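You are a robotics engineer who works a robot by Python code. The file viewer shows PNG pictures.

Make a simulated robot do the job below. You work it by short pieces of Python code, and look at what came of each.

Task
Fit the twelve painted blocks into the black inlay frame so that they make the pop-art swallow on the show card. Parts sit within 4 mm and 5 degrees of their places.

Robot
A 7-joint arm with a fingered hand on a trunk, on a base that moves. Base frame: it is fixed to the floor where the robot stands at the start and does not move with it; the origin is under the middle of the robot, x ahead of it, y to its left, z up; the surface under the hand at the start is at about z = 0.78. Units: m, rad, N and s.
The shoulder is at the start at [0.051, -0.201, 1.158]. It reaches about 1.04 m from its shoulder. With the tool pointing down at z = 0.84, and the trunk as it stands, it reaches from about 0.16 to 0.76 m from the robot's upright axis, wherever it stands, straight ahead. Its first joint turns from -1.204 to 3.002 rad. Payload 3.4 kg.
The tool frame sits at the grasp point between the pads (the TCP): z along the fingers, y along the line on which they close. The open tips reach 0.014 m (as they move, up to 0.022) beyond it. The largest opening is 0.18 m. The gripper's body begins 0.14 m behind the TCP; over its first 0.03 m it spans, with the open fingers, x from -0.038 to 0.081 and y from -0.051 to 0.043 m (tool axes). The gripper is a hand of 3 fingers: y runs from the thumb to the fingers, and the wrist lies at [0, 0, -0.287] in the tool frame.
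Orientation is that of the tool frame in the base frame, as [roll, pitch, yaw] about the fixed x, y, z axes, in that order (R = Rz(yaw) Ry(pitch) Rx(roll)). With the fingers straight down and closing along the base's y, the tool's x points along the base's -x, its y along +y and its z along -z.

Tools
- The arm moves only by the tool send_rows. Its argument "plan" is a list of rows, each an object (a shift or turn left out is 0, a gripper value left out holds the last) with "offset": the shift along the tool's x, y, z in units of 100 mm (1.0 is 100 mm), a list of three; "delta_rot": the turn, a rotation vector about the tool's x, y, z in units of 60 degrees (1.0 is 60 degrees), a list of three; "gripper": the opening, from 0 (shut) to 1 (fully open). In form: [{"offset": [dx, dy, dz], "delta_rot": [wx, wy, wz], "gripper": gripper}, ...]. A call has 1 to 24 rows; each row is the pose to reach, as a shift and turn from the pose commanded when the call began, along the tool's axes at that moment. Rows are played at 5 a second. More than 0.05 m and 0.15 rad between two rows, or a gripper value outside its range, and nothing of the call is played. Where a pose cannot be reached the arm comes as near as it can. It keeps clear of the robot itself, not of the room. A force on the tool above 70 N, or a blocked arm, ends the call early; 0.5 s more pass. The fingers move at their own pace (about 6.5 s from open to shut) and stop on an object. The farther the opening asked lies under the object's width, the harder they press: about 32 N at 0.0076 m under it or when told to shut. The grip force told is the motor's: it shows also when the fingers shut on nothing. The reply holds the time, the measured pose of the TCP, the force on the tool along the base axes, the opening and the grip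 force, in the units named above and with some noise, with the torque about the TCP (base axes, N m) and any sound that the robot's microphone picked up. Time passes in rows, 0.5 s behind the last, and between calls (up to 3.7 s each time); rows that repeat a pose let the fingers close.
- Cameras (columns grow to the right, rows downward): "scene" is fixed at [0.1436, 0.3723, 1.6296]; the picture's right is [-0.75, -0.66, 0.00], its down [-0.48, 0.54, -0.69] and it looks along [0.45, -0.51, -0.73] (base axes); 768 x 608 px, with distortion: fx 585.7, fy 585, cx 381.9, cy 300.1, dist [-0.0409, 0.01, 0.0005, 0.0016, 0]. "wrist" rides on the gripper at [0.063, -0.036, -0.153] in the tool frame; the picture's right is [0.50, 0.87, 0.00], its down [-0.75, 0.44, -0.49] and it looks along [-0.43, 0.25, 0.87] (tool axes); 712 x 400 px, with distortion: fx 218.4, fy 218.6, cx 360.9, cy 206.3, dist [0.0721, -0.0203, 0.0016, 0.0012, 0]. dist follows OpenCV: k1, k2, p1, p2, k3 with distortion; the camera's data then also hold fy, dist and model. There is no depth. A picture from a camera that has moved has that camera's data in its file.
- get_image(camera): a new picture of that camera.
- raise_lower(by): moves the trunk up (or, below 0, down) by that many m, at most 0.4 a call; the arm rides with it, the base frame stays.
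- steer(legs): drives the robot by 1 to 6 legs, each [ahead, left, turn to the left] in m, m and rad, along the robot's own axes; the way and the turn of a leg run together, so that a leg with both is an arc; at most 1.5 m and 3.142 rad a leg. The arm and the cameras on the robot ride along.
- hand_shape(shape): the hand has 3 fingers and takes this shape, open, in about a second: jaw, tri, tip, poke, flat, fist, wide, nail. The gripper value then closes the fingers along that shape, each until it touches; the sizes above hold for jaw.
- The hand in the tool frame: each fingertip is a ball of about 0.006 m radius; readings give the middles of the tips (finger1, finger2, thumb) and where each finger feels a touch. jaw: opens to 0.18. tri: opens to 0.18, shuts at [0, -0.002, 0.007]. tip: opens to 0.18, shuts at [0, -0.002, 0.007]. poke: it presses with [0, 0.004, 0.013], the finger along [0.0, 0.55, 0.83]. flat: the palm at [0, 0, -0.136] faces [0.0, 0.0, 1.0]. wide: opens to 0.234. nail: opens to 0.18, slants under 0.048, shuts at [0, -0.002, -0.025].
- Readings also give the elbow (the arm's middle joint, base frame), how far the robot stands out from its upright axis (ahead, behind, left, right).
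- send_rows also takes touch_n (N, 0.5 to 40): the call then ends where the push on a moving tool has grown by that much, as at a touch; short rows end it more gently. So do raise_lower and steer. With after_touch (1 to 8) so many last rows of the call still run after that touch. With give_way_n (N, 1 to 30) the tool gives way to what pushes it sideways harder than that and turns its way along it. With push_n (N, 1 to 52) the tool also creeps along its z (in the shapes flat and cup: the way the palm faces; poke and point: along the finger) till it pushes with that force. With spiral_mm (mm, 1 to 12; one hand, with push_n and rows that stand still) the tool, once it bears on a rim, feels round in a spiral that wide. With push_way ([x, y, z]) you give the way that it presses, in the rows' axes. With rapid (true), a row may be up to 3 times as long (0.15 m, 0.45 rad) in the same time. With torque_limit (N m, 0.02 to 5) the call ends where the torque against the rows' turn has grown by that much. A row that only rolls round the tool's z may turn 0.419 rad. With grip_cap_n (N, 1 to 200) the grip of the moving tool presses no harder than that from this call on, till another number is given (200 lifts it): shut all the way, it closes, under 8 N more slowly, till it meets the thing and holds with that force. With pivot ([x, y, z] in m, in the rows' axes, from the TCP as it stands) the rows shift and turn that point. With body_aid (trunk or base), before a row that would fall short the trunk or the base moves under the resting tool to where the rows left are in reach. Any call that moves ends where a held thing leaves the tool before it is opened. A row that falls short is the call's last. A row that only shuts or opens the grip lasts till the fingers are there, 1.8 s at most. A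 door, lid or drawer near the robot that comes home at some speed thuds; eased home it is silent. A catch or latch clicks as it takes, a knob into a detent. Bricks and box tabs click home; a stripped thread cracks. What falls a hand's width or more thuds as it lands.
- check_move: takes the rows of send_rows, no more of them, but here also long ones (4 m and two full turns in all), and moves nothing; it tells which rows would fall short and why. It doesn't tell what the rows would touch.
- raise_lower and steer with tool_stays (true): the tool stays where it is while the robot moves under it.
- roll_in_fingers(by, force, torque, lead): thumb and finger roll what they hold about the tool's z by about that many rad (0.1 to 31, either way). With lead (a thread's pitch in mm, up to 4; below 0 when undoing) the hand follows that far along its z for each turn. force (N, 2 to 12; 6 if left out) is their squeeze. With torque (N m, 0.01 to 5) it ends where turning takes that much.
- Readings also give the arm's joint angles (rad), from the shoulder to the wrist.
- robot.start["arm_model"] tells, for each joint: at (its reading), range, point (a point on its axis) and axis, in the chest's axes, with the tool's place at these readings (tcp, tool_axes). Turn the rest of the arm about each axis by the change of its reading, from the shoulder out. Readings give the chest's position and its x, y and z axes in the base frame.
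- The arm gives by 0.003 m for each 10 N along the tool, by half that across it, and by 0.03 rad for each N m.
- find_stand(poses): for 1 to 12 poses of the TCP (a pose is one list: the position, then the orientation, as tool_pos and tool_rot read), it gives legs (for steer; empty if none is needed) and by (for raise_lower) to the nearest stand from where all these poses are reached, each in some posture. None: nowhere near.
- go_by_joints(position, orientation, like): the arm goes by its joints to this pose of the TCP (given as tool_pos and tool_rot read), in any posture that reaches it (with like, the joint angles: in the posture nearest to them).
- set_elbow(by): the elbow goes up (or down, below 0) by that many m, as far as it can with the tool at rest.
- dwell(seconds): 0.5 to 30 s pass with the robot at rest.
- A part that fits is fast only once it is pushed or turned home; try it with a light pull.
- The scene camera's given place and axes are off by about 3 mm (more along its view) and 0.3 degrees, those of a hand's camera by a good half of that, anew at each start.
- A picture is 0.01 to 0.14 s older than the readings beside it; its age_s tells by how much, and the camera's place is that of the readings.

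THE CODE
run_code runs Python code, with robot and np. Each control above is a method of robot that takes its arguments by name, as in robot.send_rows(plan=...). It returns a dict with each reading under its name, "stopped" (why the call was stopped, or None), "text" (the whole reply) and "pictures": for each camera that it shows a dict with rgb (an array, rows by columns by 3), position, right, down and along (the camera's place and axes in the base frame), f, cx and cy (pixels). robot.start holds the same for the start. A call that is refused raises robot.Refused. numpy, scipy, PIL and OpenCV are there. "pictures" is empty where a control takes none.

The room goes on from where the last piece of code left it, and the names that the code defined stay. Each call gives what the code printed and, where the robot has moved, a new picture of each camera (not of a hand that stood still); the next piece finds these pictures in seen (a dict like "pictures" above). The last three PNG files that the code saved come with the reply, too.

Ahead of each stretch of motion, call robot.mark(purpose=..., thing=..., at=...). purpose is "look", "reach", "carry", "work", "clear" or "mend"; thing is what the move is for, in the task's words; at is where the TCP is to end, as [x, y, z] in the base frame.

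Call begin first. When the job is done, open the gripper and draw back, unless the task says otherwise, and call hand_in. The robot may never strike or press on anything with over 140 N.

Request:
begin()

```text
The code runs in /workdir/runs/start0.
t: 0.0
tool_pos: [0.3601, -0.3817, 1.0178]
tool_rot: [3.141, 0.0, 3.14]
wrist_force: [0.6, 0.0, -0.2]
torque: [0.03, 0.01, 0.0]
opening: 0.18
grasp_force: 0.0
shape: jaw
fingertips: [[0.0828, 0.0479, 0.0079], [-0.0835, 0.0486, 0.0073], [-0.0003, -0.0966, 0.0076]]
joint angles: [1.033, 1.459, -0.449, 2.054, -1.403, 2.028, 2.166]
elbow: [0.1171, -0.5803, 1.1464]
trunk travel left (down, up): [-0.266, 0.276]
robot x, y, heading: [0.0027, -0.0012, -0.003]
stands out: [0.453, 0.256, 0.237, 0.664]
chest position: [0.0329, -0.0062, 1.1605]
chest axes: [[0.9942, 0.0006, -0.1072], [0.0, 1.0, 0.0058], [0.1072, -0.0058, 0.9942]]
at 0 s; pictures: scene, wrist
```

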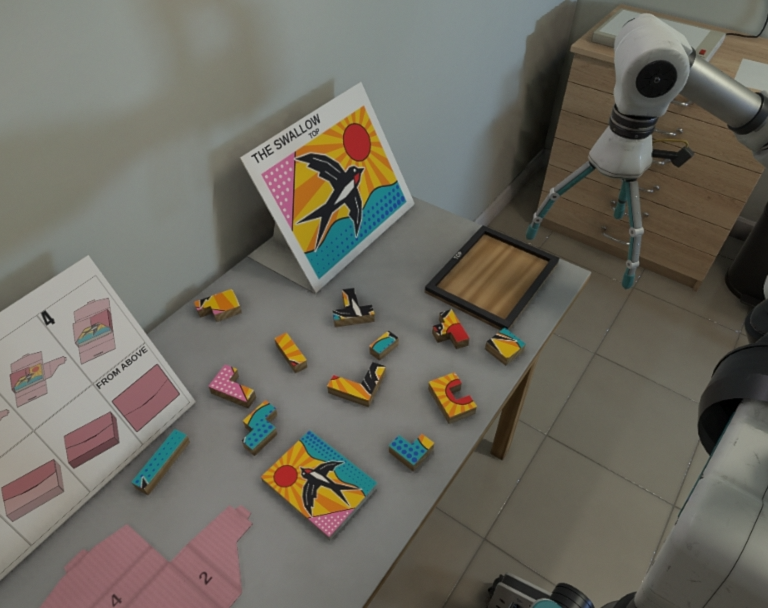

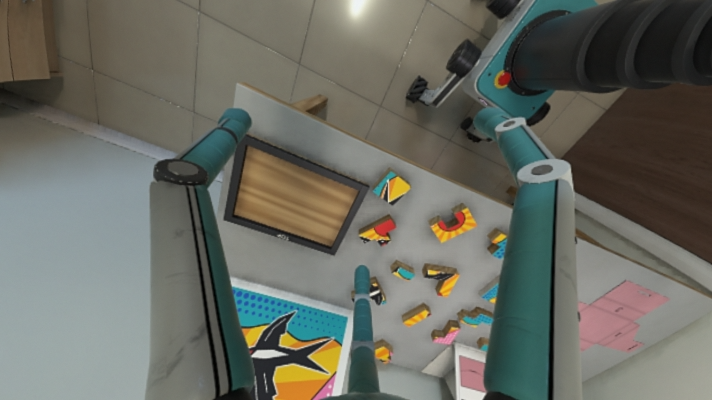

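```python
import cv2, os, json
from PIL import Image
print(robot.start.keys())
for k,v in robot.start.items():
    if k not in('pictures',): print(k, v)
for c,p in robot.start['pictures'].items():
    print(c,{k:(v if k!='rgb' else v.shape) for k,v in p.items()})
S0=robot.start['pictures']['scene']; W0=robot.start['pictures']['wrist']
im=S0['rgb']
Image.fromarray(cv2.resize(im[200:560,110:590],None,fx=3,fy=3,interpolation=cv2.INTER_CUBIC)).save('a.png')
Image.fromarray(cv2.resize(im[70:300,230:430],None,fx=5,fy=5,interpolation=cv2.INTER_CUBIC)).save('b.png')
print(os.getcwd())
```

```text
dict_keys(['stopped', 'text', 't', 'tool_pos', 'tool_rot', 'wrist_force', 'torque', 'opening', 'grasp_force', 'shape', 'fingertips', 'joint angles', 'elbow', 'trunk travel left (down, up)', 'robot x, y, heading', 'stands out', 'chest position', 'chest axes', 'pictures', 'arm_model'])
stopped None
text t: 0.0
tool_pos: [0.3601, -0.3817, 1.0178]
tool_rot: [3.141, 0.0, 3.14]
wrist_force: [0.6, 0.0, -0.2]
torque: [0.03, 0.01, 0.0]
opening: 0.18
grasp_force: 0.0
shape: jaw
fingertips: [[0.0828, 0.0479, 0.0079], [-0.0835, 0.0486, 0.0073], [-0.0003, -0.0966, 0.0076]]
joint angles: [1.033, 1.459, -0.449, 2.054, -1.403, 2.028, 2.166]
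elbow: [0.1171, -0.5803, 1.1464]
trunk travel left (down, up): [-0.266, 0.276]
robot x, y, heading: [0.0027, -0.0012, -0.003]
stands out: [0.453, 0.256, 0.237, 0.664]
chest position: [0.0329, -0.0062, 1.1605]
chest axes: [[0.9942, 0.0006, -0.1072], [0.0, 1.0, 0.0058], [0.1072, -0.0058, 0.9942]]
t 0.0
tool_pos [0.3601, -0.3817, 1.0178]
tool_rot [3.141, 0.0, 3.14]
wrist_force [0.6, 0.0, -0.2]
torque [0.03, 0.01, 0.0]
opening 0.18
grasp_force 0.0
shape jaw
fingertips [[0.0828, 0.0479, 0.0079], [-0.0835, 0.0486, 0.0073], [-0.0003, -0.0966, 0.0076]]
joint angles [1.033, 1.459, -0.449, 2.054, -1.403, 2.028, 2.166]
elbow [0.1171, -0.5803, 1.1464]
trunk travel left (down, up) [-0.266, 0.276]
robot x, y, heading [0.0027, -0.0012, -0.003]
stands out [0.453, 0.256, 0.237, 0.664]
chest position [0.0329, -0.0062, 1.1605]
chest axes [[0.9942, 0.0006, -0.1072], [0.0, 1.0, 0.0058], [0.1072, -0.0058, 0.9942]]
arm_model {'at': [1.03323, 1.45892, -0.44925, 2.05443, -1.4029, 2.02842, 2.16543], 'range': [[-1.15192, 2.96706], [-0.40143, 2.56563], [-2.56563, 2.56563], [0.03491, 2.51327], [-2.86234, 2.86234], [-2.00713, 2.00713], [-3.00197, 3.00197]], 'point': [[0.0173, -0.1193, 0.0011], [0.0173, -0.1942, 0.0015], [0.0283, -0.309, -0.0044], [0.0807, -0.5751, -0.0004], [0.1743, -0.5449, 0.0649], [0.3044, -0.3673, 0.1845], [0.3104, -0.3679, 0.1298]], 'axis': [[-0.0006, -1.0, 0.0058], [-0.5102, -0.0047, -0.8601], [0.0954, -0.9941, -0.0512], [-0.5483, -0.0954, 0.8308], [0.6911, 0.5076, 0.5144], [-0.5558, 0.8283, -0.0706], [0.1091, -0.0115, -0.994]], 'slides': [False, False, False, False, False, False, False], 'tcp': [0.3357, -0.3706, -0.101], 'tool_axes': [[-0.994, 0.0, -0.1091], [0.0012, 0.9999, -0.0114], [0.1091, -0.0115, -0.994]]}
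scene {'position': array([0.1436, 0.3723, 1.6296]), 'right': array([-0.7488, -0.6628,  0.    ]), 'down': array([-0.4822,  0.5448, -0.6861]), 'along': array([ 0.4547, -0.5137, -0.7275]), 'f': 585.7, 'cx': 381.9, 'cy': 300.1, 'fy': 585.0, 'dist': array([-0.0409,  0.01  ,  0.0005,  0.0016,  0.    ]), 'model': 'radial', 'age_s': 0.072, 'rgb': (608, 768, 3)}
wrist {'position': array([ 0.2972, -0.4195,  1.1703]), 'right': array([-0.5005,  0.8657, -0.    ]), 'down': array([0.753 , 0.4353, 0.4935]), 'along': array([ 0.4272,  0.2469, -0.8698]), 'f': 218.4, 'cx': 360.9, 'cy': 206.3, 'fy': 218.6, 'dist': array([ 0.0721, -0.0203,  0.0016,  0.0012,  0.    ]), 'model': 'radial', 'age_s': 0.02, 'rgb': (400, 712, 3)}
/workdir/runs/start0
at 0 s; pictures: a.png, b.png
```

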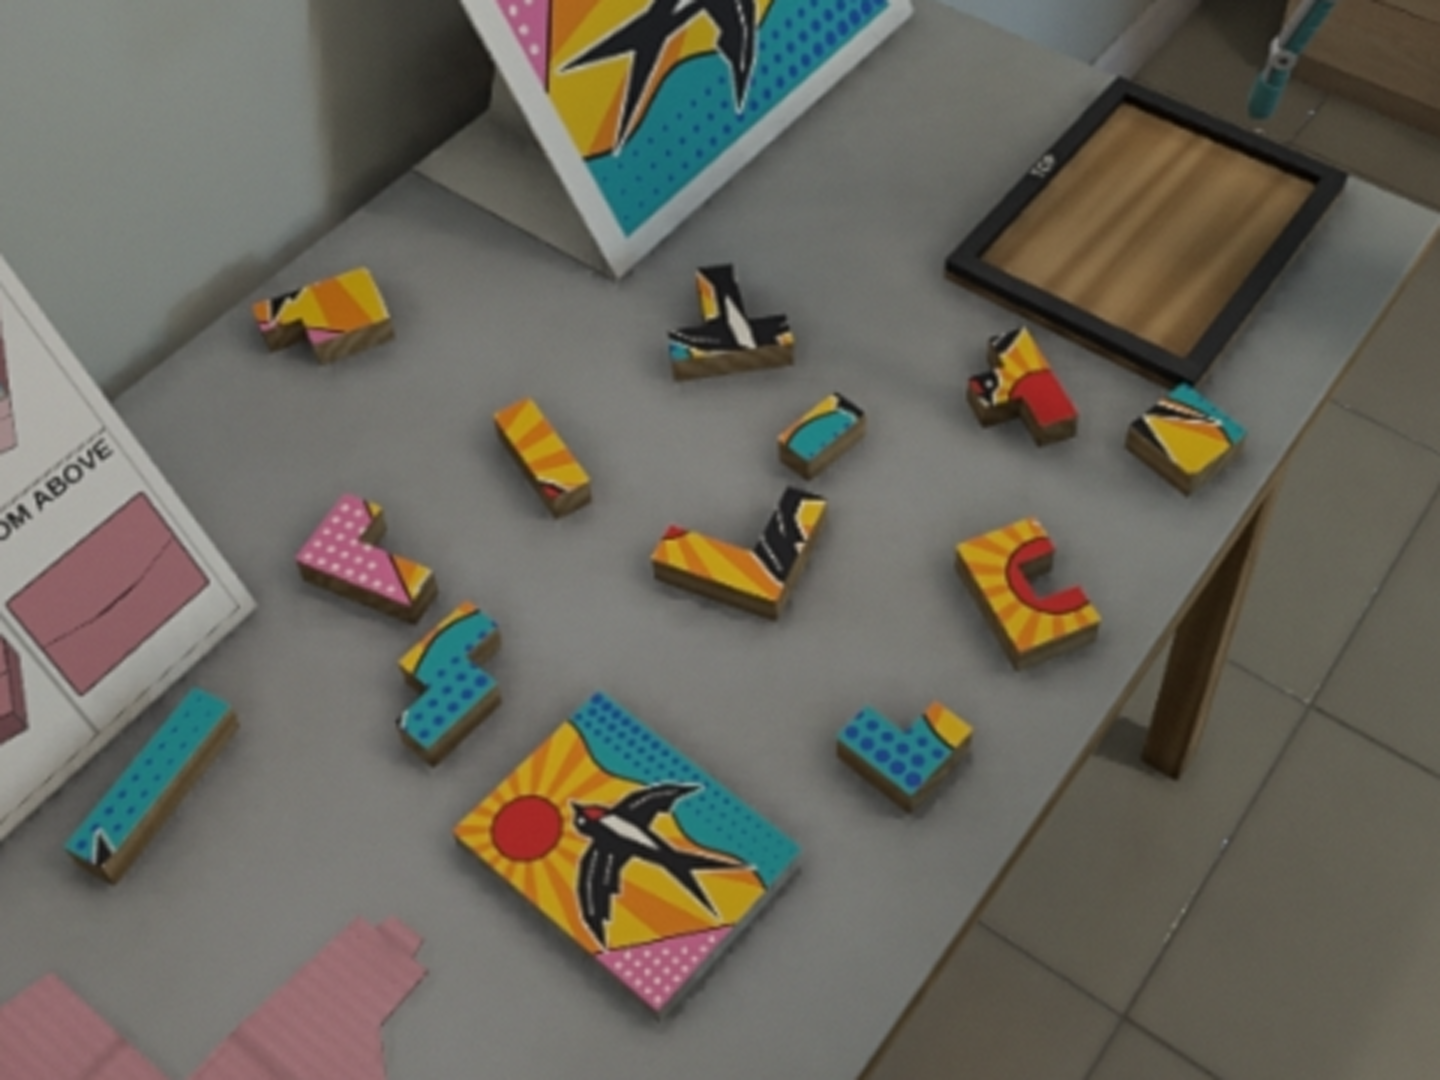

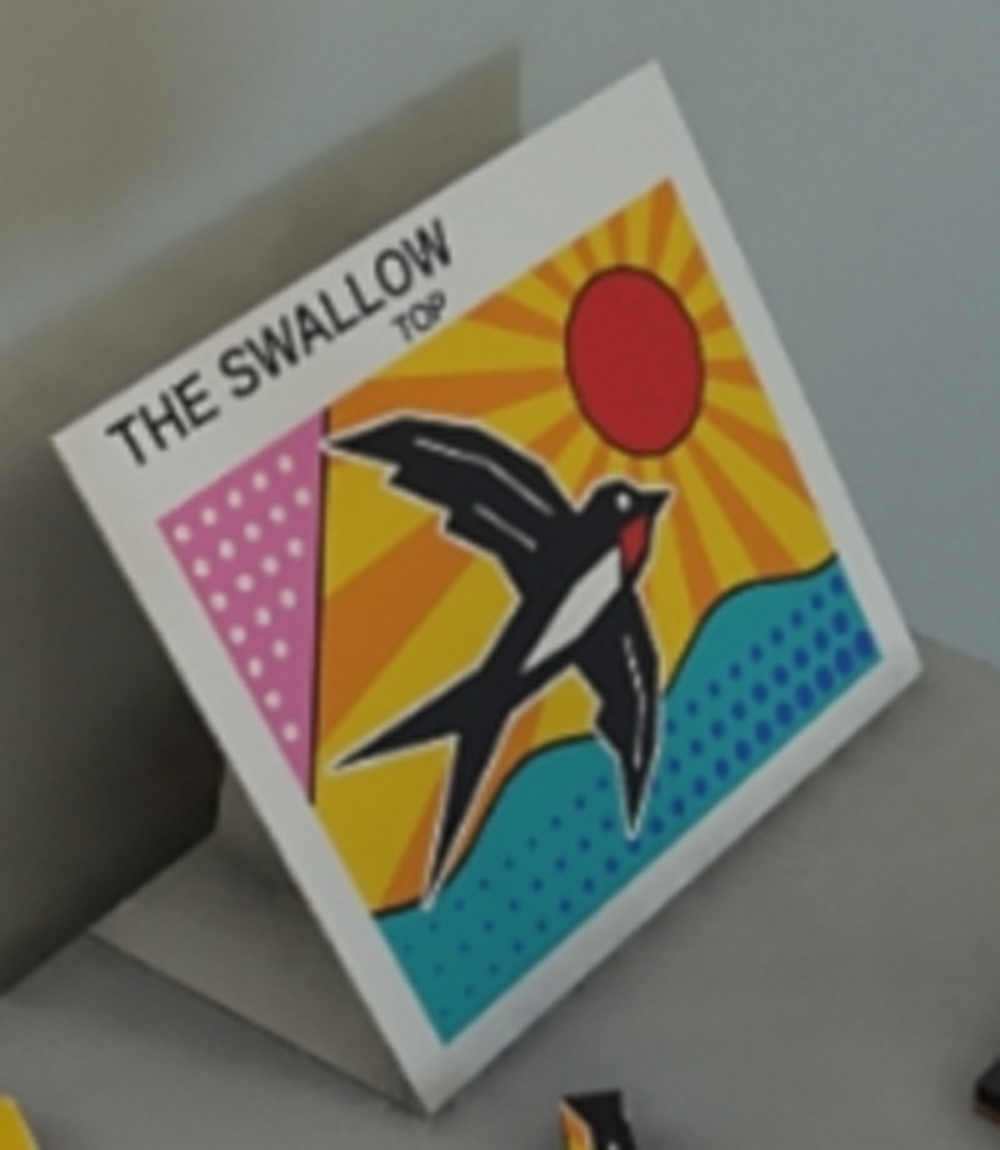

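```python
def avg(cam,n=12):
    ims=[];P=None
    for i in range(n):
        r=robot.get_image(camera=cam); p=r['pictures'][cam]; ims.append(p['rgb'].astype(np.float32)); P=p
    P=dict(P); P['rgb']=np.mean(ims,0); P['std']=np.std(ims,0).mean(); return P
S=avg('scene',16); W=avg('wrist',12)
print(S['std'],W['std'],S['position'],W['position'])
def proj(P,X):
    X=np.asarray(X,float); d=X-P['position']
    x=d@P['right']/(d@P['along']); y=d@P['down']/(d@P['along'])
    k1,k2,p1,p2,k3=P['dist']; r2=x*x+y*y; f=1+k1*r2+k2*r2*r2+k3*r2**3
    xd=x*f+2*p1*x*y+p2*(r2+2*x*x); yd=y*f+p1*(r2+2*y*y)+2*p2*x*y
    return np.stack([P['f']*xd+P['cx'],P['fy']*yd+P['cy']],-1)
def ray(P,uv):
    uv=np.asarray(uv,float); sh=uv.shape[:-1]
    xd=(uv[...,0]-P['cx'])/P['f']; yd=(uv[...,1]-P['cy'])/P['fy']
    k1,k2,p1,p2,k3=P['dist']; x=xd.copy();y=yd.copy()
    for i in range(40):
        r2=x*x+y*y; f=1+k1*r2+k2*r2*r2
        x=(xd-(2*p1*x*y+p2*(r2+2*x*x)))/f; y=(yd-(p1*(r2+2*y*y)+2*p2*x*y))/f
    return x[...,None]*P['right']+y[...,None]*P['down']+P['along']
def back(P,uv,z):
    d=ray(P,uv); t=(z-P['position'][2])/d[...,2]
    return P['position']+t[...,None]*d
def top(P,z,x0,x1,y0,y1,s=0.0005):
    # picture: up = +x, left = +y
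    xs=np.arange(x1,x0,-s); ys=np.arange(y1,y0,-s)
    X,Y=np.meshgrid(xs,ys,indexing='ij')
    uv=proj(P,np.stack([X,Y,np.full_like(X,z)],-1)).astype(np.float32)
    return cv2.remap(P['rgb'].astype(np.float32),uv[...,0],uv[...,1],cv2.INTER_CUBIC)
def save(a,n,g=1.0): Image.fromarray(np.clip(a*g,0,255).astype(np.uint8)).save(n)
save(top(S,0.795,0.25,0.85,-0.5,0.25),'a.png',1.3)
save(top(W,0.795,0.25,0.85,-0.5,0.25),'b.png',1.3)
save(cv2.resize(W['rgb'][80:380,200:520],None,fx=4,fy=4,interpolation=cv2.INTER_CUBIC),'c.png',1.3)
```

```text
0.7288598 5.1036286 [0.1436 0.3723 1.6296] [ 0.2972 -0.4195  1.1703]
at 0 s; pictures: a.png, b.png, c.png
```

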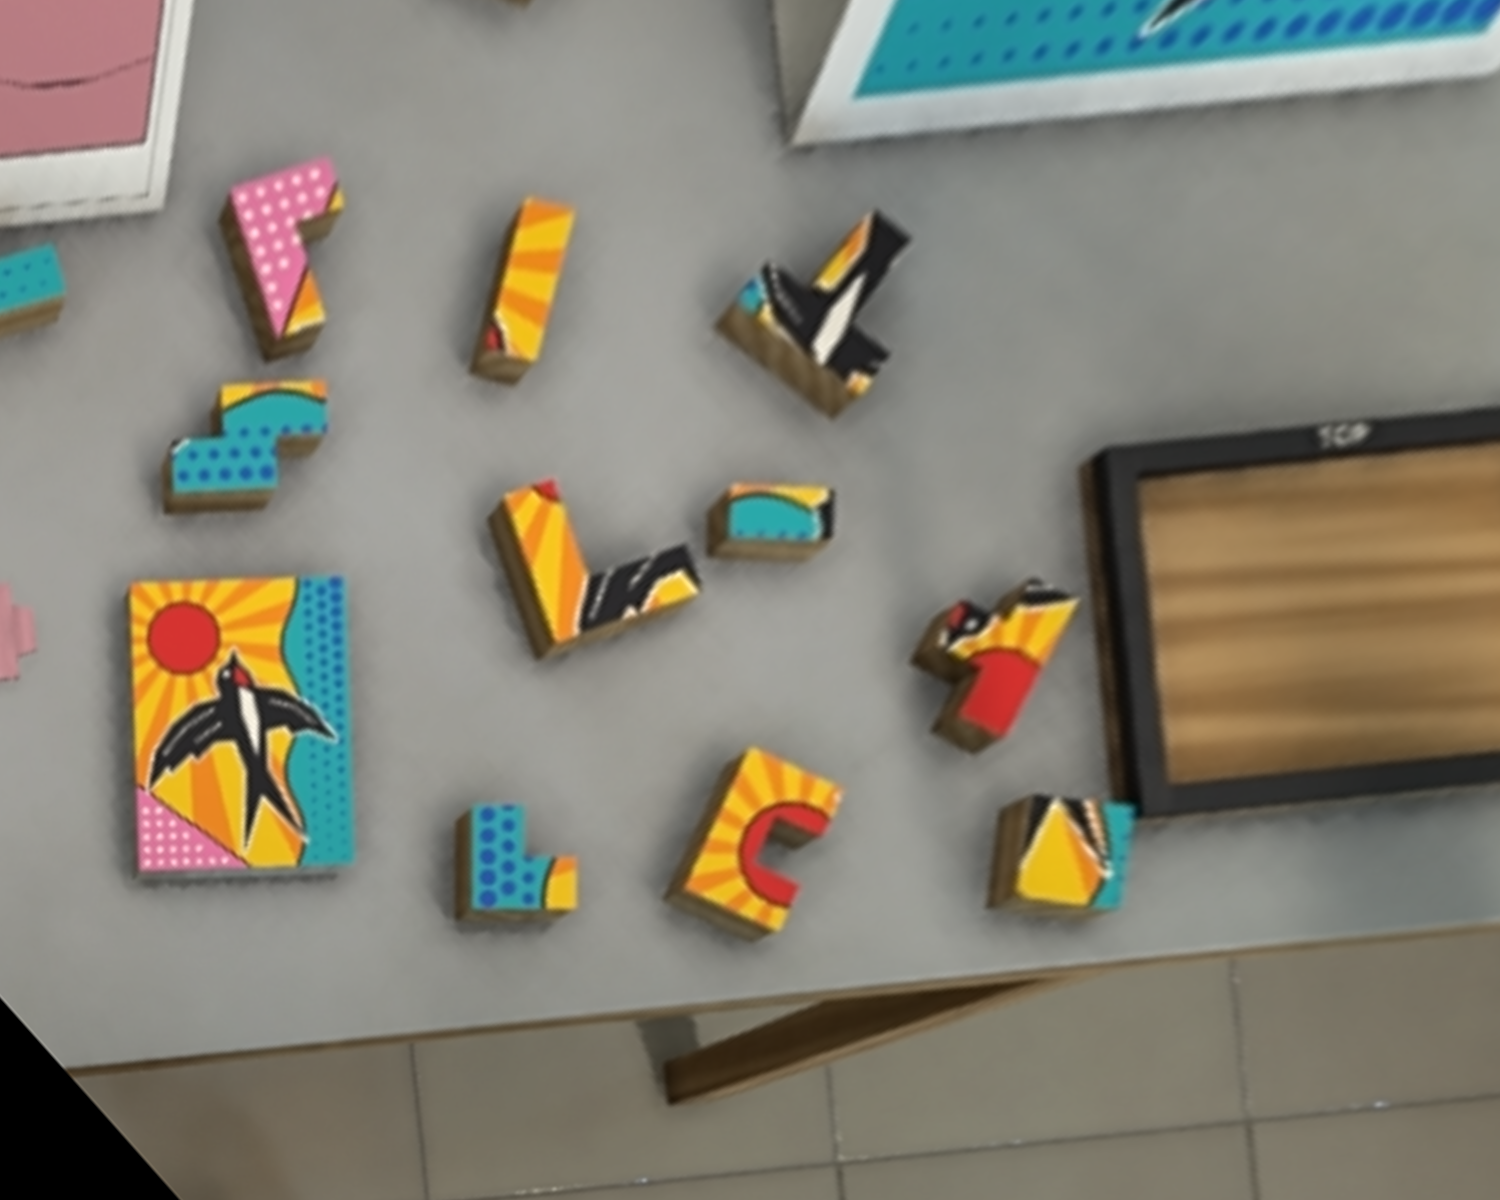

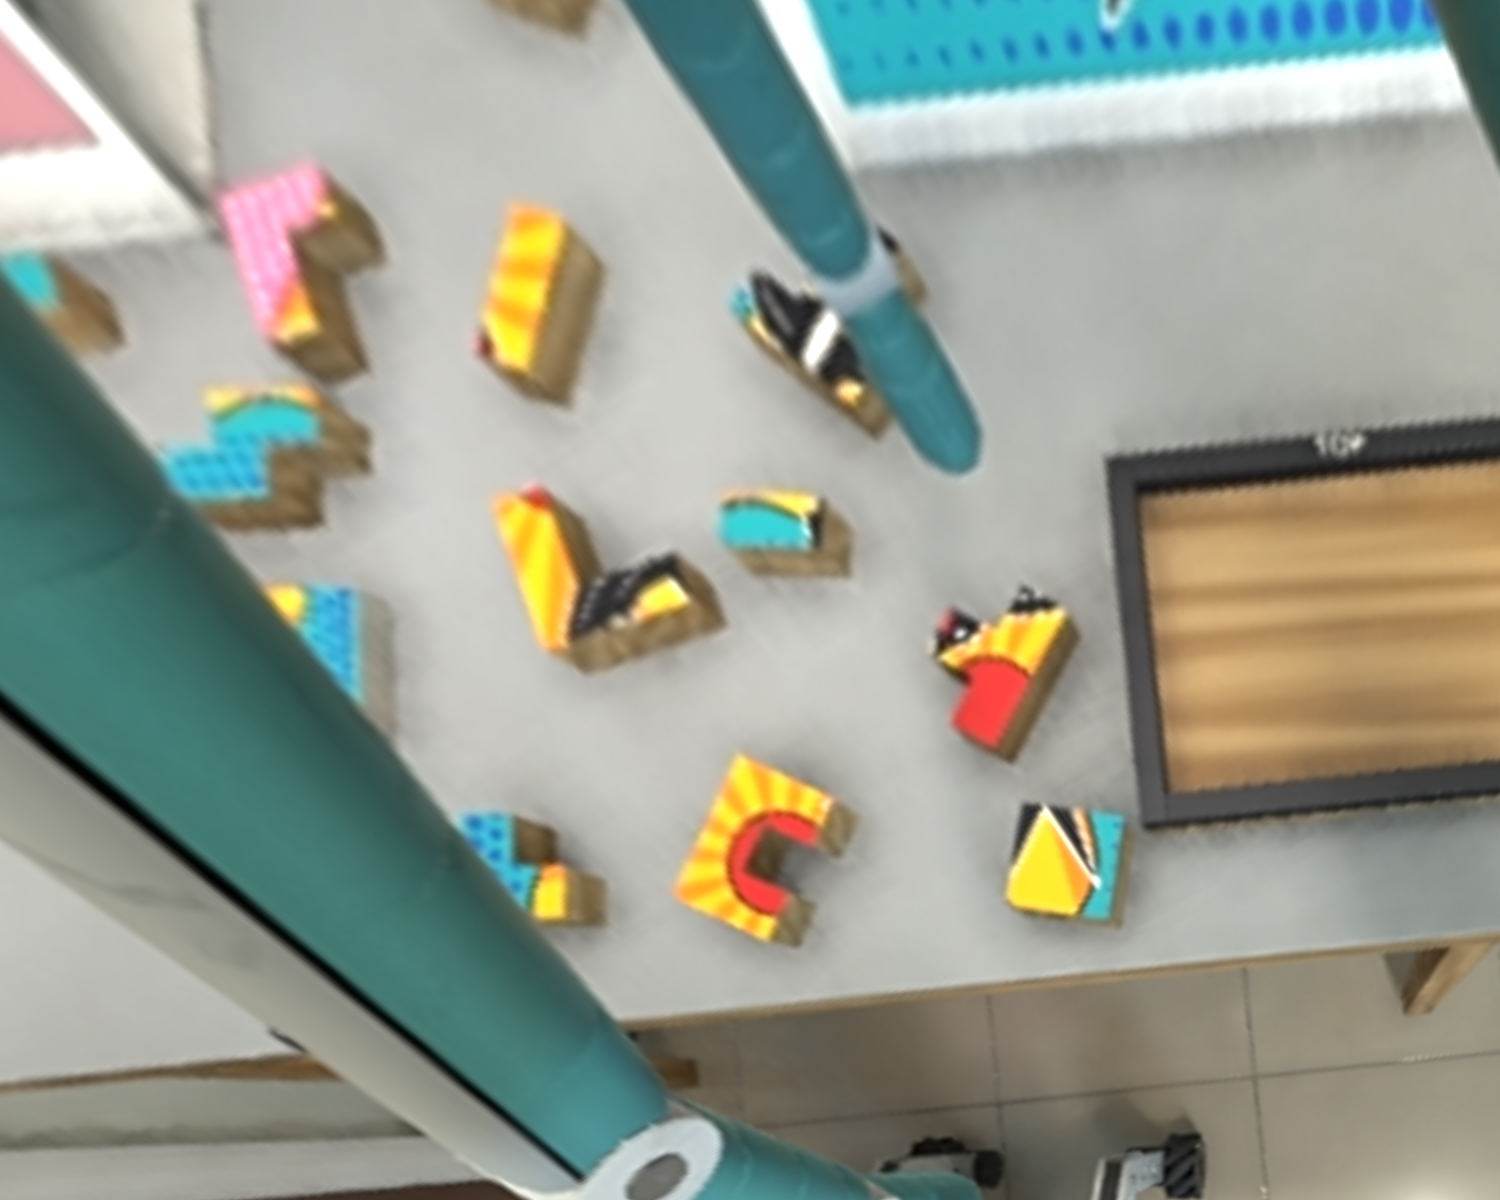

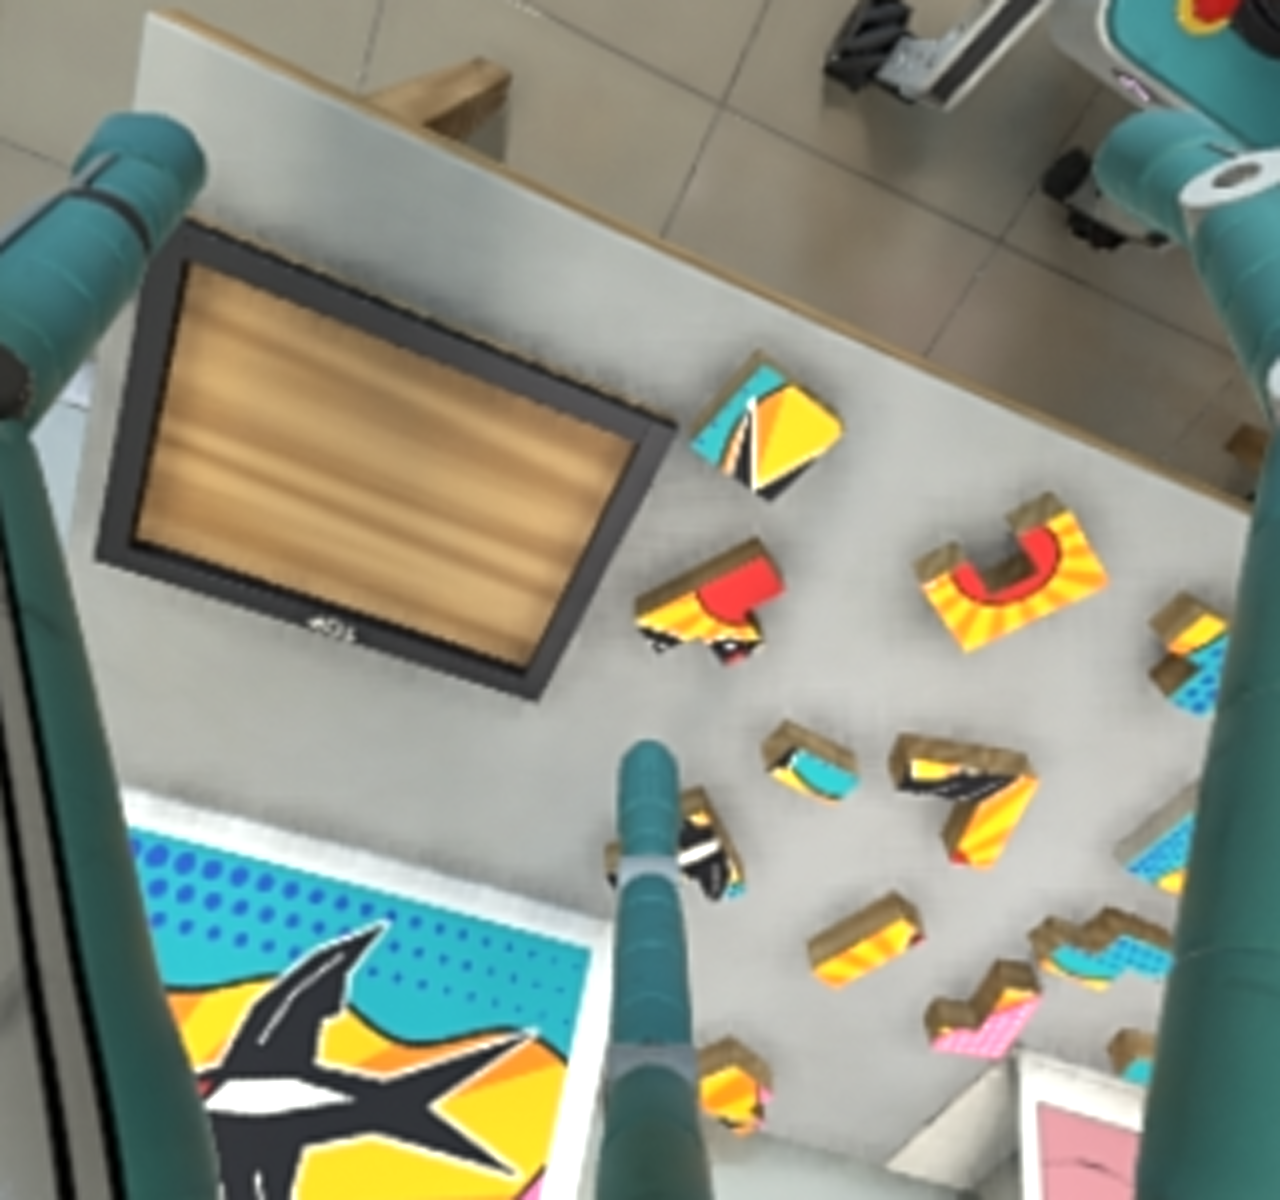

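```python
def norm(P,uv):
    d=ray(P,uv); return np.stack([d@P['right']/(d@P['along']),d@P['down']/(d@P['along'])],-1)
cc=np.array([[157,520],[670,176],[882,657],[447,1046]],float); cc=(cc+0.5)/5-0.5+[230,70]
n=norm(S,cc)
H=cv2.getPerspectiveTransform(np.float32([[0,0],[8,0],[8,6],[0,6]]),np.float32(n))
def cardimg(H,k=120):
    u,v=np.meshgrid((np.arange(8*k)+.5)/k,(np.arange(6*k)+.5)/k)
    q=np.stack([u,v,np.ones_like(u)],-1)@H.T; q=q[...,:2]/q[...,2:]
    X=S['position']+q[...,:1]*S['right']+q[...,1:]*S['down']+S['along']
    uv=proj(S,X).astype(np.float32)
    return cv2.remap(S['rgb'],uv[...,0],uv[...,1],cv2.INTER_CUBIC)
REF=cardimg(H)
a=np.clip(REF*1.3,0,255).astype(np.uint8).copy()
for i in range(9): cv2.line(a,(i*120,0),(i*120,720),(255,255,255),1)
for i in range(7): cv2.line(a,(0,i*120),(960,i*120),(255,255,255),1)
save(a,'a.png')
save(top(S,0.80,0.35,0.95,-0.6,0.4,0.0006),'b.png',1.3)
```

```text
at 0 s; pictures: a.png, b.png
```

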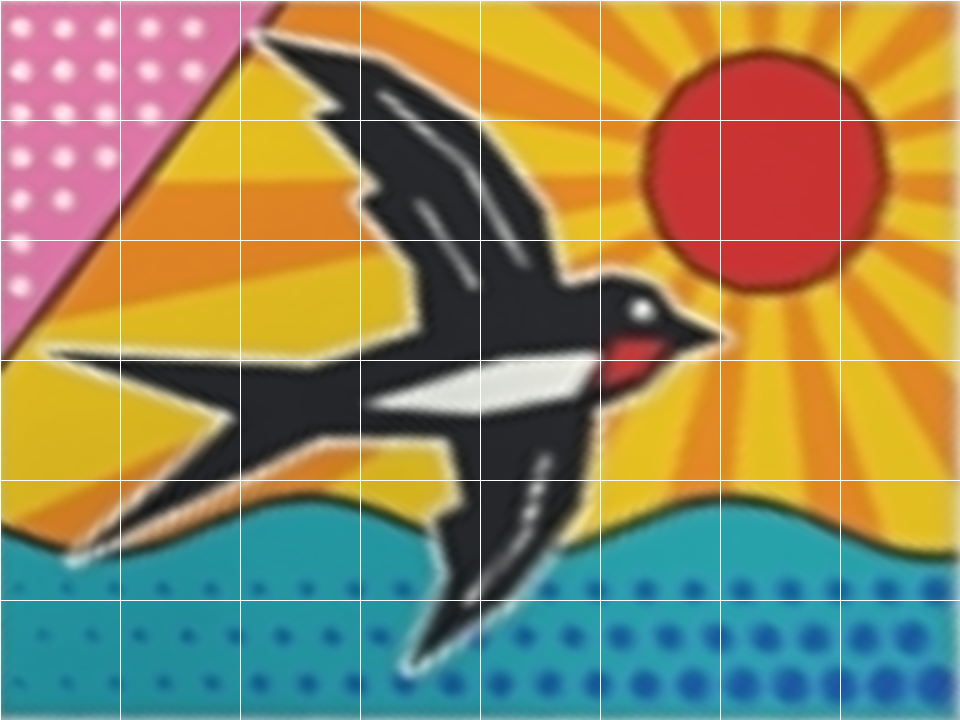

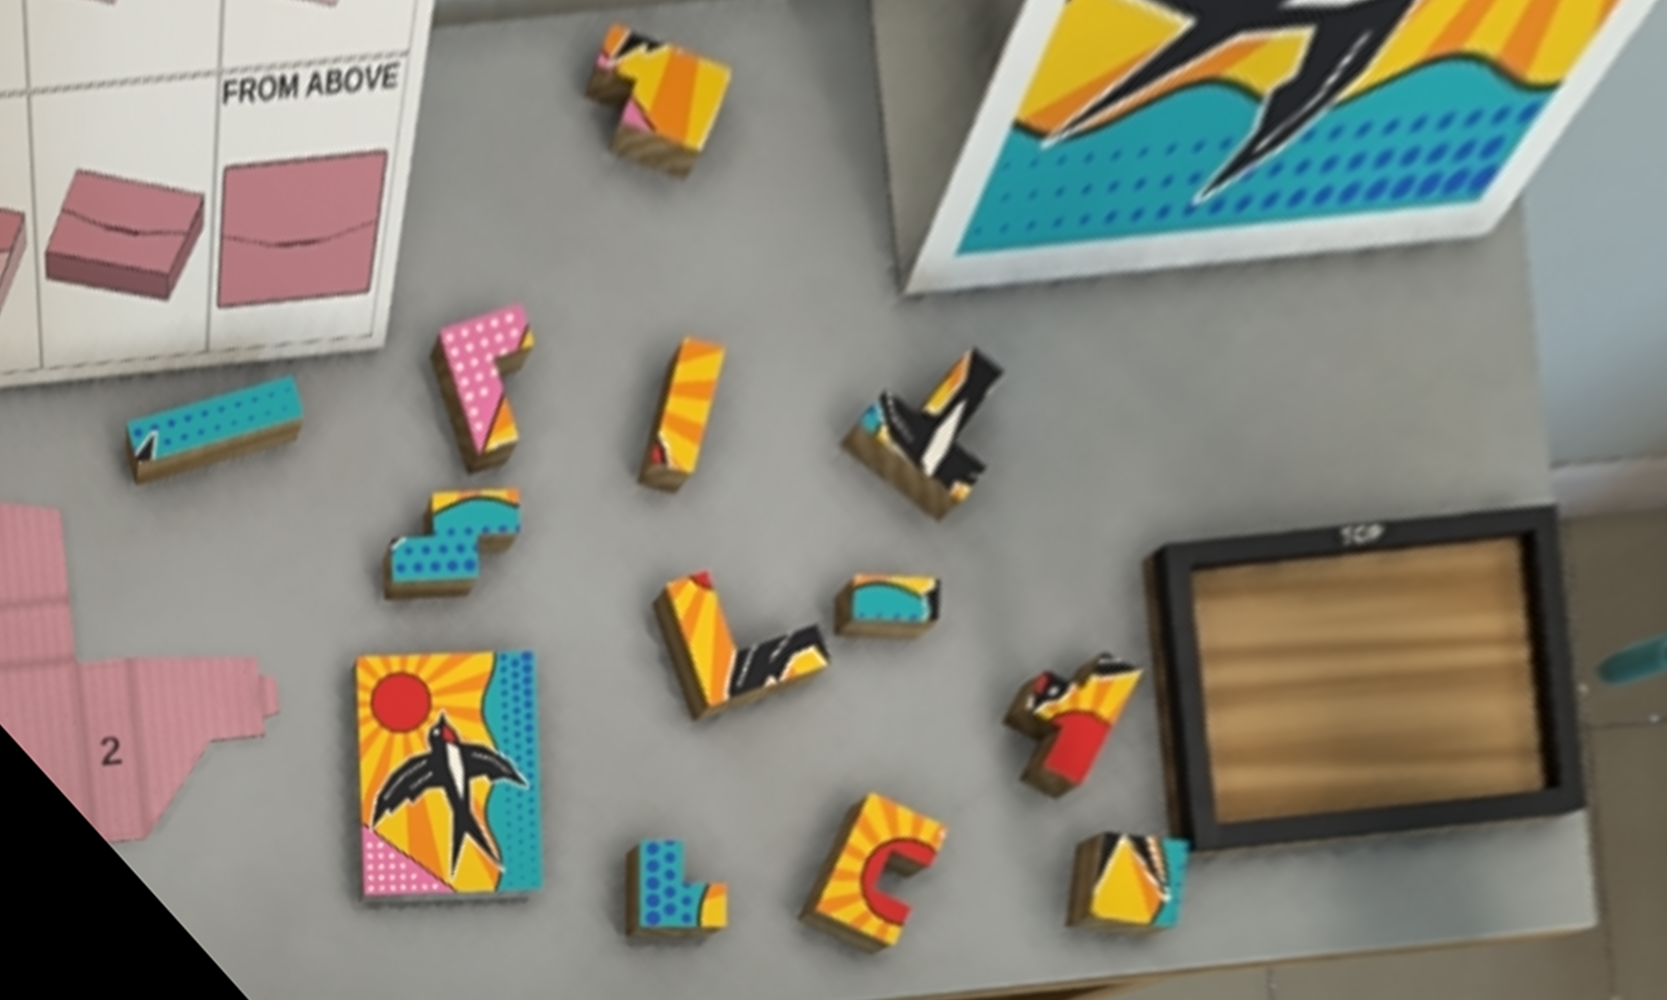

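```python
import time
print(os.cpu_count())
from scipy.spatial.transform import Rotation as Rot
from scipy.optimize import least_squares
GRID=["LLPVVVUU","LPPVtttU","LPPVTtUU","OOTTTiii","OODDTSSl","IIIISSll"]
CELLS={}
for r,row in enumerate(GRID):
    for c,ch in enumerate(row): CELLS.setdefault(ch,[]).append((c,r))
CEN={k:np.mean(v,0)+.5 for k,v in CELLS.items()}
def outline(k):
    E={}
    s=set(CELLS[k])
    for c,r in s:   # ccw seen from above
        if (c,r-1) not in s: E[(c+1,r)]=(c,r)
        if (c-1,r) not in s: E[(c,r)]=(c,r+1)
        if (c,r+1) not in s: E[(c,r+1)]=(c+1,r+1)
        if (c+1,r) not in s: E[(c+1,r+1)]=(c+1,r)
    p=min(E); L=[p]
    while E[L[-1]]!=p: L.append(E[L[-1]])
    L=np.array(L,float); d0=L-np.roll(L,1,0); d1=np.roll(L,-1,0)-L
    return L[np.abs(d0-d1).sum(1)>0]
OUT={k:outline(k) for k in CELLS}
def uv2loc(k,uv,pitch): 
    d=np.asarray(uv,float)-CEN[k]; return np.stack([-d[...,1],-d[...,0]],-1)*pitch
def poly(k,pitch,inset):
    L=uv2loc(k,OUT[k],pitch); d0=L-np.roll(L,1,0); d1=np.roll(L,-1,0)-L
    d0/=np.linalg.norm(d0,axis=1)[:,None]; d1/=np.linalg.norm(d1,axis=1)[:,None]
    nl=lambda d:np.stack([-d[:,1],d[:,0]],1)
    return L+inset*(nl(d0)+nl(d1))
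def Rz(t): return np.array([[np.cos(t),-np.sin(t),0],[np.sin(t),np.cos(t),0],[0,0,1.]])
def sdpoly(Q,L):
    x=Q[...,0];y=Q[...,1]; d=np.full(x.shape,1e9,x.dtype); ins=np.zeros(x.shape,bool)
    for i in range(len(L)):
        a=L[i];b=L[(i+1)%len(L)];e=b-a
        wx=x-a[0];wy=y-a[1]; t=np.clip((wx*e[0]+wy*e[1])/(e@e+1e-18),0,1)
        d=np.minimum(d,(wx-t*e[0])**2+(wy-t*e[1])**2)
        c=((a[1]>y)!=(b[1]>y))&((wx*e[1]-wy*e[0]<0)==(e[1]>0)); ins^=c
    return np.where(ins,-1,1)*np.sqrt(d)
def camR(P):
    R=np.stack([P['right'],P['down'],P['along']],1); U,_,Vt=np.linalg.svd(R); return U@Vt
init={'L':((0,0),(440,328),17),'P':((3,0),(615,24),69.4),'V':((3,0),(708,708),108.4),'t':((4,1),(1143,670),-118.7),'U':((8,3),(872,793),153.7),'T':((2,4),(975,347),-127),'i':((8,3),(685,337),75),'O':((2,3),(1102,832),83),'D':((2,4),(855,574),-2),'I':((0,6),(293,376),-164.3),'S':((5,4),(432,491),2),'l':((8,6),(640,928),-90)}
PO={}
for k,(uv,px,th) in init.items():
    th=np.radians(th); w=np.array([0.95-px[1]*0.0006,0.4-px[0]*0.0006]); PO[k]=np.r_[w-Rz(th)[:2,:2]@uv2loc(k,uv,0.026),th]
# refine the card's corners by line fits on saturation edges
def samp(img,uv): 
    from scipy.ndimage import map_coordinates
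    return np.stack([map_coordinates(img[...,c],[uv[...,1],uv[...,0]],order=3,mode='nearest') for c in range(3)],-1)
def cardpx(H,u,v):
    q=np.stack([u,v,np.ones_like(u)],-1)@H.T; q=q[...,:2]/q[...,2:]
    return proj(S,S['position']+q[...,:1]*S['right']+q[...,1:]*S['down']+S['along'])
for it in range(2):
    lines=[]
    for a,b,nn in [((0,0),(8,0),(0,-1)),((8,0),(8,6),(1,0)),((8,6),(0,6),(0,1)),((0,6),(0,0),(-1,0))]:
        a,b,nn=map(np.array,(a,b,nn)); t=np.linspace(.04,.96,60); s=np.linspace(-.2,.2,41)
        U=a+(b-a)*t[:,None,None]+nn*s[None,:,None]
        pr=samp(S['rgb'],cardpx(H,U[...,0],U[...,1]))
        i0=pr[:,:4].mean(1,keepdims=True); i1=pr[:,-4:].mean(1,keepdims=True)
        f=((pr-i1)*(i0-i1)).sum(-1)/((i0-i1)**2).sum(-1); e=f.sum(1)*0.01-0.205
        co=least_squares(lambda p:p[0]+p[1]*t-e,[0,0],loss='soft_l1',f_scale=.01).x
        lines.append(np.cross(np.r_[a+nn*co[0],1],np.r_[b+nn*co.sum(),1])); 
    C=np.array([np.cross(lines[i-1],lines[i]) for i in range(4)]); C/=C[:,2:]; print(C[:,:2].round(3).tolist())
    q=C@H.T; H=cv2.getPerspectiveTransform(np.float32([[0,0],[8,0],[8,6],[0,6]]),np.float32(q[:,:2]/q[:,2:]))
REF=cardimg(H); m=14
REF=cv2.copyMakeBorder(REF[m:-m,m:-m],m,m,m,m,cv2.BORDER_REPLICATE)
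save(REF,'a.png',1.3)
```

```text
2
[[-0.033, -0.013], [7.974, 0.011], [7.991, 5.993], [-0.026, 5.978]]
[[0.003, 0.006], [7.996, -0.002], [8.0, 5.997], [-0.002, 6.002]]
at 0 s; pictures: a.png
```

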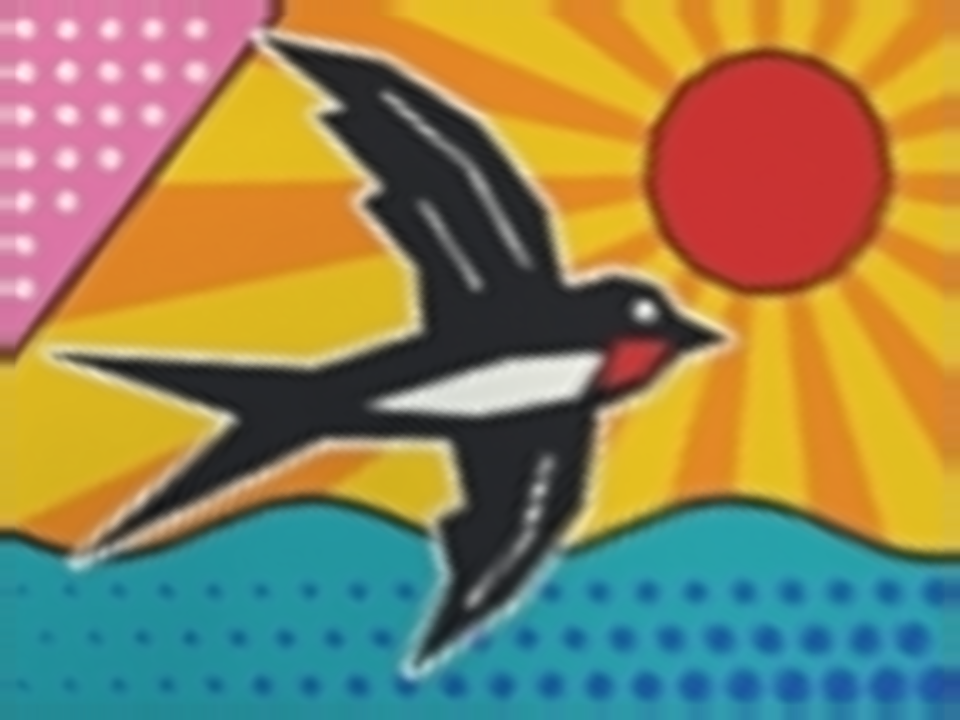

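```python
from scipy.ndimage import map_coordinates
from scipy.special import ndtr
REF=cardimg(H); m=9
REF=cv2.copyMakeBorder(REF[m:-m,m:-m],m,m,m,m,cv2.BORDER_REPLICATE)
REFS={0:REF}
def refblur(s):
    s=int(round(s))
    if s not in REFS: REFS[s]=cv2.GaussianBlur(REF,(0,0),s)
    return REFS[s]
class PV:
    # view of piece k in picture P, near pose (R,t = middle of top face)
    def __init__(s,P,k,R,t,pitch=.026,h=.024,mask=None,marg=3.5,sig=0.7,toponly=False):
        s.P=P;s.k=k;s.Rc=camR(P);s.pc=np.array(P['position']);s.sig=sig
        L=poly(k,pitch,0); T=np.c_[L,0*L[:,0]]@R.T+t; B=T-h*R[:,2]
        a=proj(P,T);b=proj(P,B); hh,ww=P['rgb'].shape[:2]
        M=np.zeros((hh,ww),np.uint8)
        f=lambda q:cv2.fillPoly(M,[np.int32(np.round(q*16))],1,shift=4)
        f(a)
        if not toponly:
            for i in range(len(L)): f(np.array([a[i-1],a[i],b[i],b[i-1]]))
        M=cv2.distanceTransform(1-M,cv2.DIST_L2,5)<=marg
        s.n0=M.sum()
        if mask is not None: M&=~mask
        s.r,s.c=np.nonzero(M); s.obs=P['rgb'][s.r,s.c].astype(float)
        s.q=norm(P,np.stack([s.c,s.r],-1).astype(float)); s.d=np.c_[s.q,np.ones(len(s.q))]
        dist=np.linalg.norm(t-s.pc); dep=(t-s.pc)@s.Rc[:,2]
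        res=dep/P['f']/pitch*120*sig; s.ref=refblur(np.sqrt(max(res**2-6.0**2,0)))
        s.w=np.ones(len(s.r))
    def basis(s,R,t,pitch,inset,h):
        Rr=s.Rc.T@R; tr=s.Rc.T@(t-s.pc); L=poly(s.k,pitch,inset); f=s.P['f']/s.sig
        T=np.c_[L,0*L[:,0]]@Rr.T+tr; B=T-h*Rr[:,2]; a=T[:,:2]/T[:,2:]; b=B[:,:2]/B[:,2:]
        sdt=sdpoly(s.q,a); at=ndtr(-sdt*f)
        o=-Rr.T@tr; dl=s.d@Rr; X=o[:2]-dl[:,:2]*(o[2]/dl[:,2:]); Xb=o[:2]-dl[:,:2]*((o[2]+h)/dl[:,2:])
        u=(CEN[s.k][0]-X[:,1]/pitch)*120-.5; v=(CEN[s.k][1]-X[:,0]/pitch)*120-.5
        tex=np.stack([map_coordinates(s.ref[...,c],[v,u],order=1,mode='nearest',output=float) for c in range(3)],-1)/100
        sides=[np.zeros(len(at)),np.zeros(len(at))]; fs=[]
        for i in range(len(L)):
            e=L[i]-L[i-1]; nn=np.array([e[1],-e[0]])
            if (o[:2]-L[i])@nn>0: fs.append((np.linalg.norm((L[i]+L[i-1])/2-o[:2]),i,int(abs(e[0])>abs(e[1]))))
        rem=1-at; sdu=sdt.copy()
        for _,i,j in sorted(fs):
            # face swept with the top, so that inner seams stay shut
            sd=sdpoly(s.q,np.array([a[i-1],a[i],b[i],b[i-1]]))
            e=a[i]-a[i-1]; g=b[i]-a[i]; wd=abs(e[0]*g[1]-e[1]*g[0])/np.linalg.norm(e)*f
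            al=ndtr(-sd*f)-ndtr(-sd*f-wd); al=np.minimum(al,rem); sides[j]+=al; rem=rem-al
        sb=np.maximum(sdpoly(Xb,L),0)
        q0=(s.q-s.q.mean(0))/s.q.std(0)
        return np.c_[at[:,None]*tex,at,sides[0],sides[1],rem,rem*np.exp(-sb/.006),rem[:,None]*q0]
    def res(s,R,t,pitch,inset,h):
        A=s.basis(R,t,pitch,inset,h); Aw=A*s.w[:,None]
        G=Aw.T@Aw; G+=1e-3*np.eye(len(G)); G[4,4]+=2;G[5,5]+=2;G[4,5]-=2;G[5,4]-=2
        co=np.linalg.solve(G,Aw.T@(s.obs*s.w[:,None])); s.pred=A@co
        return ((s.pred-s.obs)*s.w[:,None]).ravel()
    def rew(s,c=20): s.w=1/np.sqrt(1+(((s.pred-s.obs)**2).sum(1))/c**2)
    def show(s,n=200):
        r0,c0=s.r.min(),s.c.min(); m=max(s.r.max()-r0,s.c.max()-c0)+1; o=[]
        for x in (s.obs,s.pred,128+2*(s.obs-s.pred)):
            a=np.zeros((m,m,3),np.float32); a[s.r-r0,s.c-c0]=x; o.append(cv2.resize(a,(n,n),interpolation=cv2.INTER_CUBIC))
        return np.vstack(o)
def gn(fun,x0,steps,it=8,after=None,tol=.05):
    x=np.array(x0,float); steps=np.array(steps,float)
    for i in range(it):
        r=fun(x); J=np.stack([(fun(x+np.eye(len(x))[j]*steps[j])-r) for j in range(len(x))],1)
        d=-np.linalg.solve(J.T@J+1e-9*np.eye(len(x)),J.T@r); a=1.
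        while a>.05:
            r2=fun(x+a*d*steps)
            if r2@r2<=r@r: break
            a/=2
        x=x+a*d*steps
        if after: after()
        if np.abs(a*d).max()<tol: break
    cov=np.linalg.inv(J.T@J+1e-9*np.eye(len(x)))*np.outer(steps,steps)*(r2@r2/len(r2))
    return x,cov,np.sqrt(np.mean(r2**2))
t0=time.time(); ims=[]; FS={}
for k in PO:
    x=np.r_[PO[k],.026,.0004,.024]
    for rep in range(2):
        v=PV(S,k,Rz(x[2]),np.r_[x[:2],.80],x[3],x[5])
        x,cov,e=gn(lambda x:v.res(Rz(x[2]),np.r_[x[:2],.80],*x[3:]),x,[1e-4,1e-4,2e-3,3e-5,5e-5,2e-4],after=v.rew)
    FS[k]=x; print(k,(x*[1e3,1e3,57.3,1e3,1e3,1e3]).round(2),round(e,1)); ims.append(v.show(130))
save(np.hstack(ims),'a.png',1.2); print(time.time()-t0)
```

```text
L [7.2718e+02 1.0874e+02 1.7890e+01 2.6040e+01 1.3000e-01 2.2490e+01] 4.7
P [8.9813e+02 2.8000e-01 6.9050e+01 2.6130e+01 2.0000e-01 1.9270e+01] 5.7
V [ 5.6266e+02 -4.2550e+01  1.0953e+02  2.5860e+01  1.2000e-01  2.2520e+01] 5.5
t [ 5.2244e+02 -2.4949e+02 -1.1783e+02  2.5780e+01  3.8000e-01  2.2730e+01] 5.8
U [ 4.3010e+02 -1.2658e+02  1.5513e+02  2.5930e+01  1.2000e-01  2.2380e+01] 4.9
T [ 6.9560e+02 -1.6329e+02 -1.2748e+02  2.5780e+01  2.5000e-01  2.0410e+01] 5.2
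i [ 7.0723e+02 -1.2530e+01  7.5430e+01  2.5930e+01  2.5000e-01  1.8580e+01] 5.1
O [ 422.66 -283.54   81.77   26.23    0.65   21.96] 5.9
D [ 591.02 -137.81   -1.01   26.39    0.68   22.63] 4.8
I [ 6.9836e+02  2.7144e+02 -1.6382e+02  2.5960e+01  1.8000e-01  2.2490e+01] 4.9
S [6.2917e+02 1.2718e+02 3.0900e+00 2.5870e+01 1.5000e-01 2.4000e+01] 5.6
l [ 4.1567e+02 -5.4700e+00 -8.9960e+01  2.5970e+01  8.0000e-02  2.3710e+01] 4.7
2.2532804012298584
at 0 s; pictures: a.png
```

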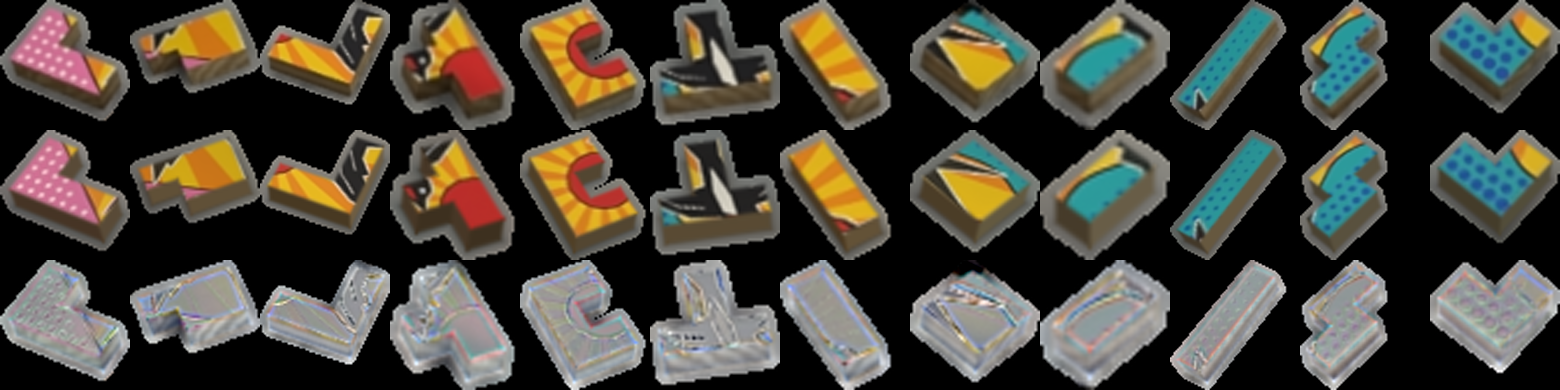

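```python
np.set_printoptions(suppress=True,linewidth=160)
save(cv2.resize(S['rgb'][215:375,415:570],None,fx=8,fy=8,interpolation=cv2.INTER_CUBIC),'a.png',1.8)
save(cv2.resize(W['rgb'][125:265,215:420],None,fx=7,fy=7,interpolation=cv2.INTER_CUBIC),'b.png',1.5)
```

```text
at 0 s; pictures: a.png, b.png
```

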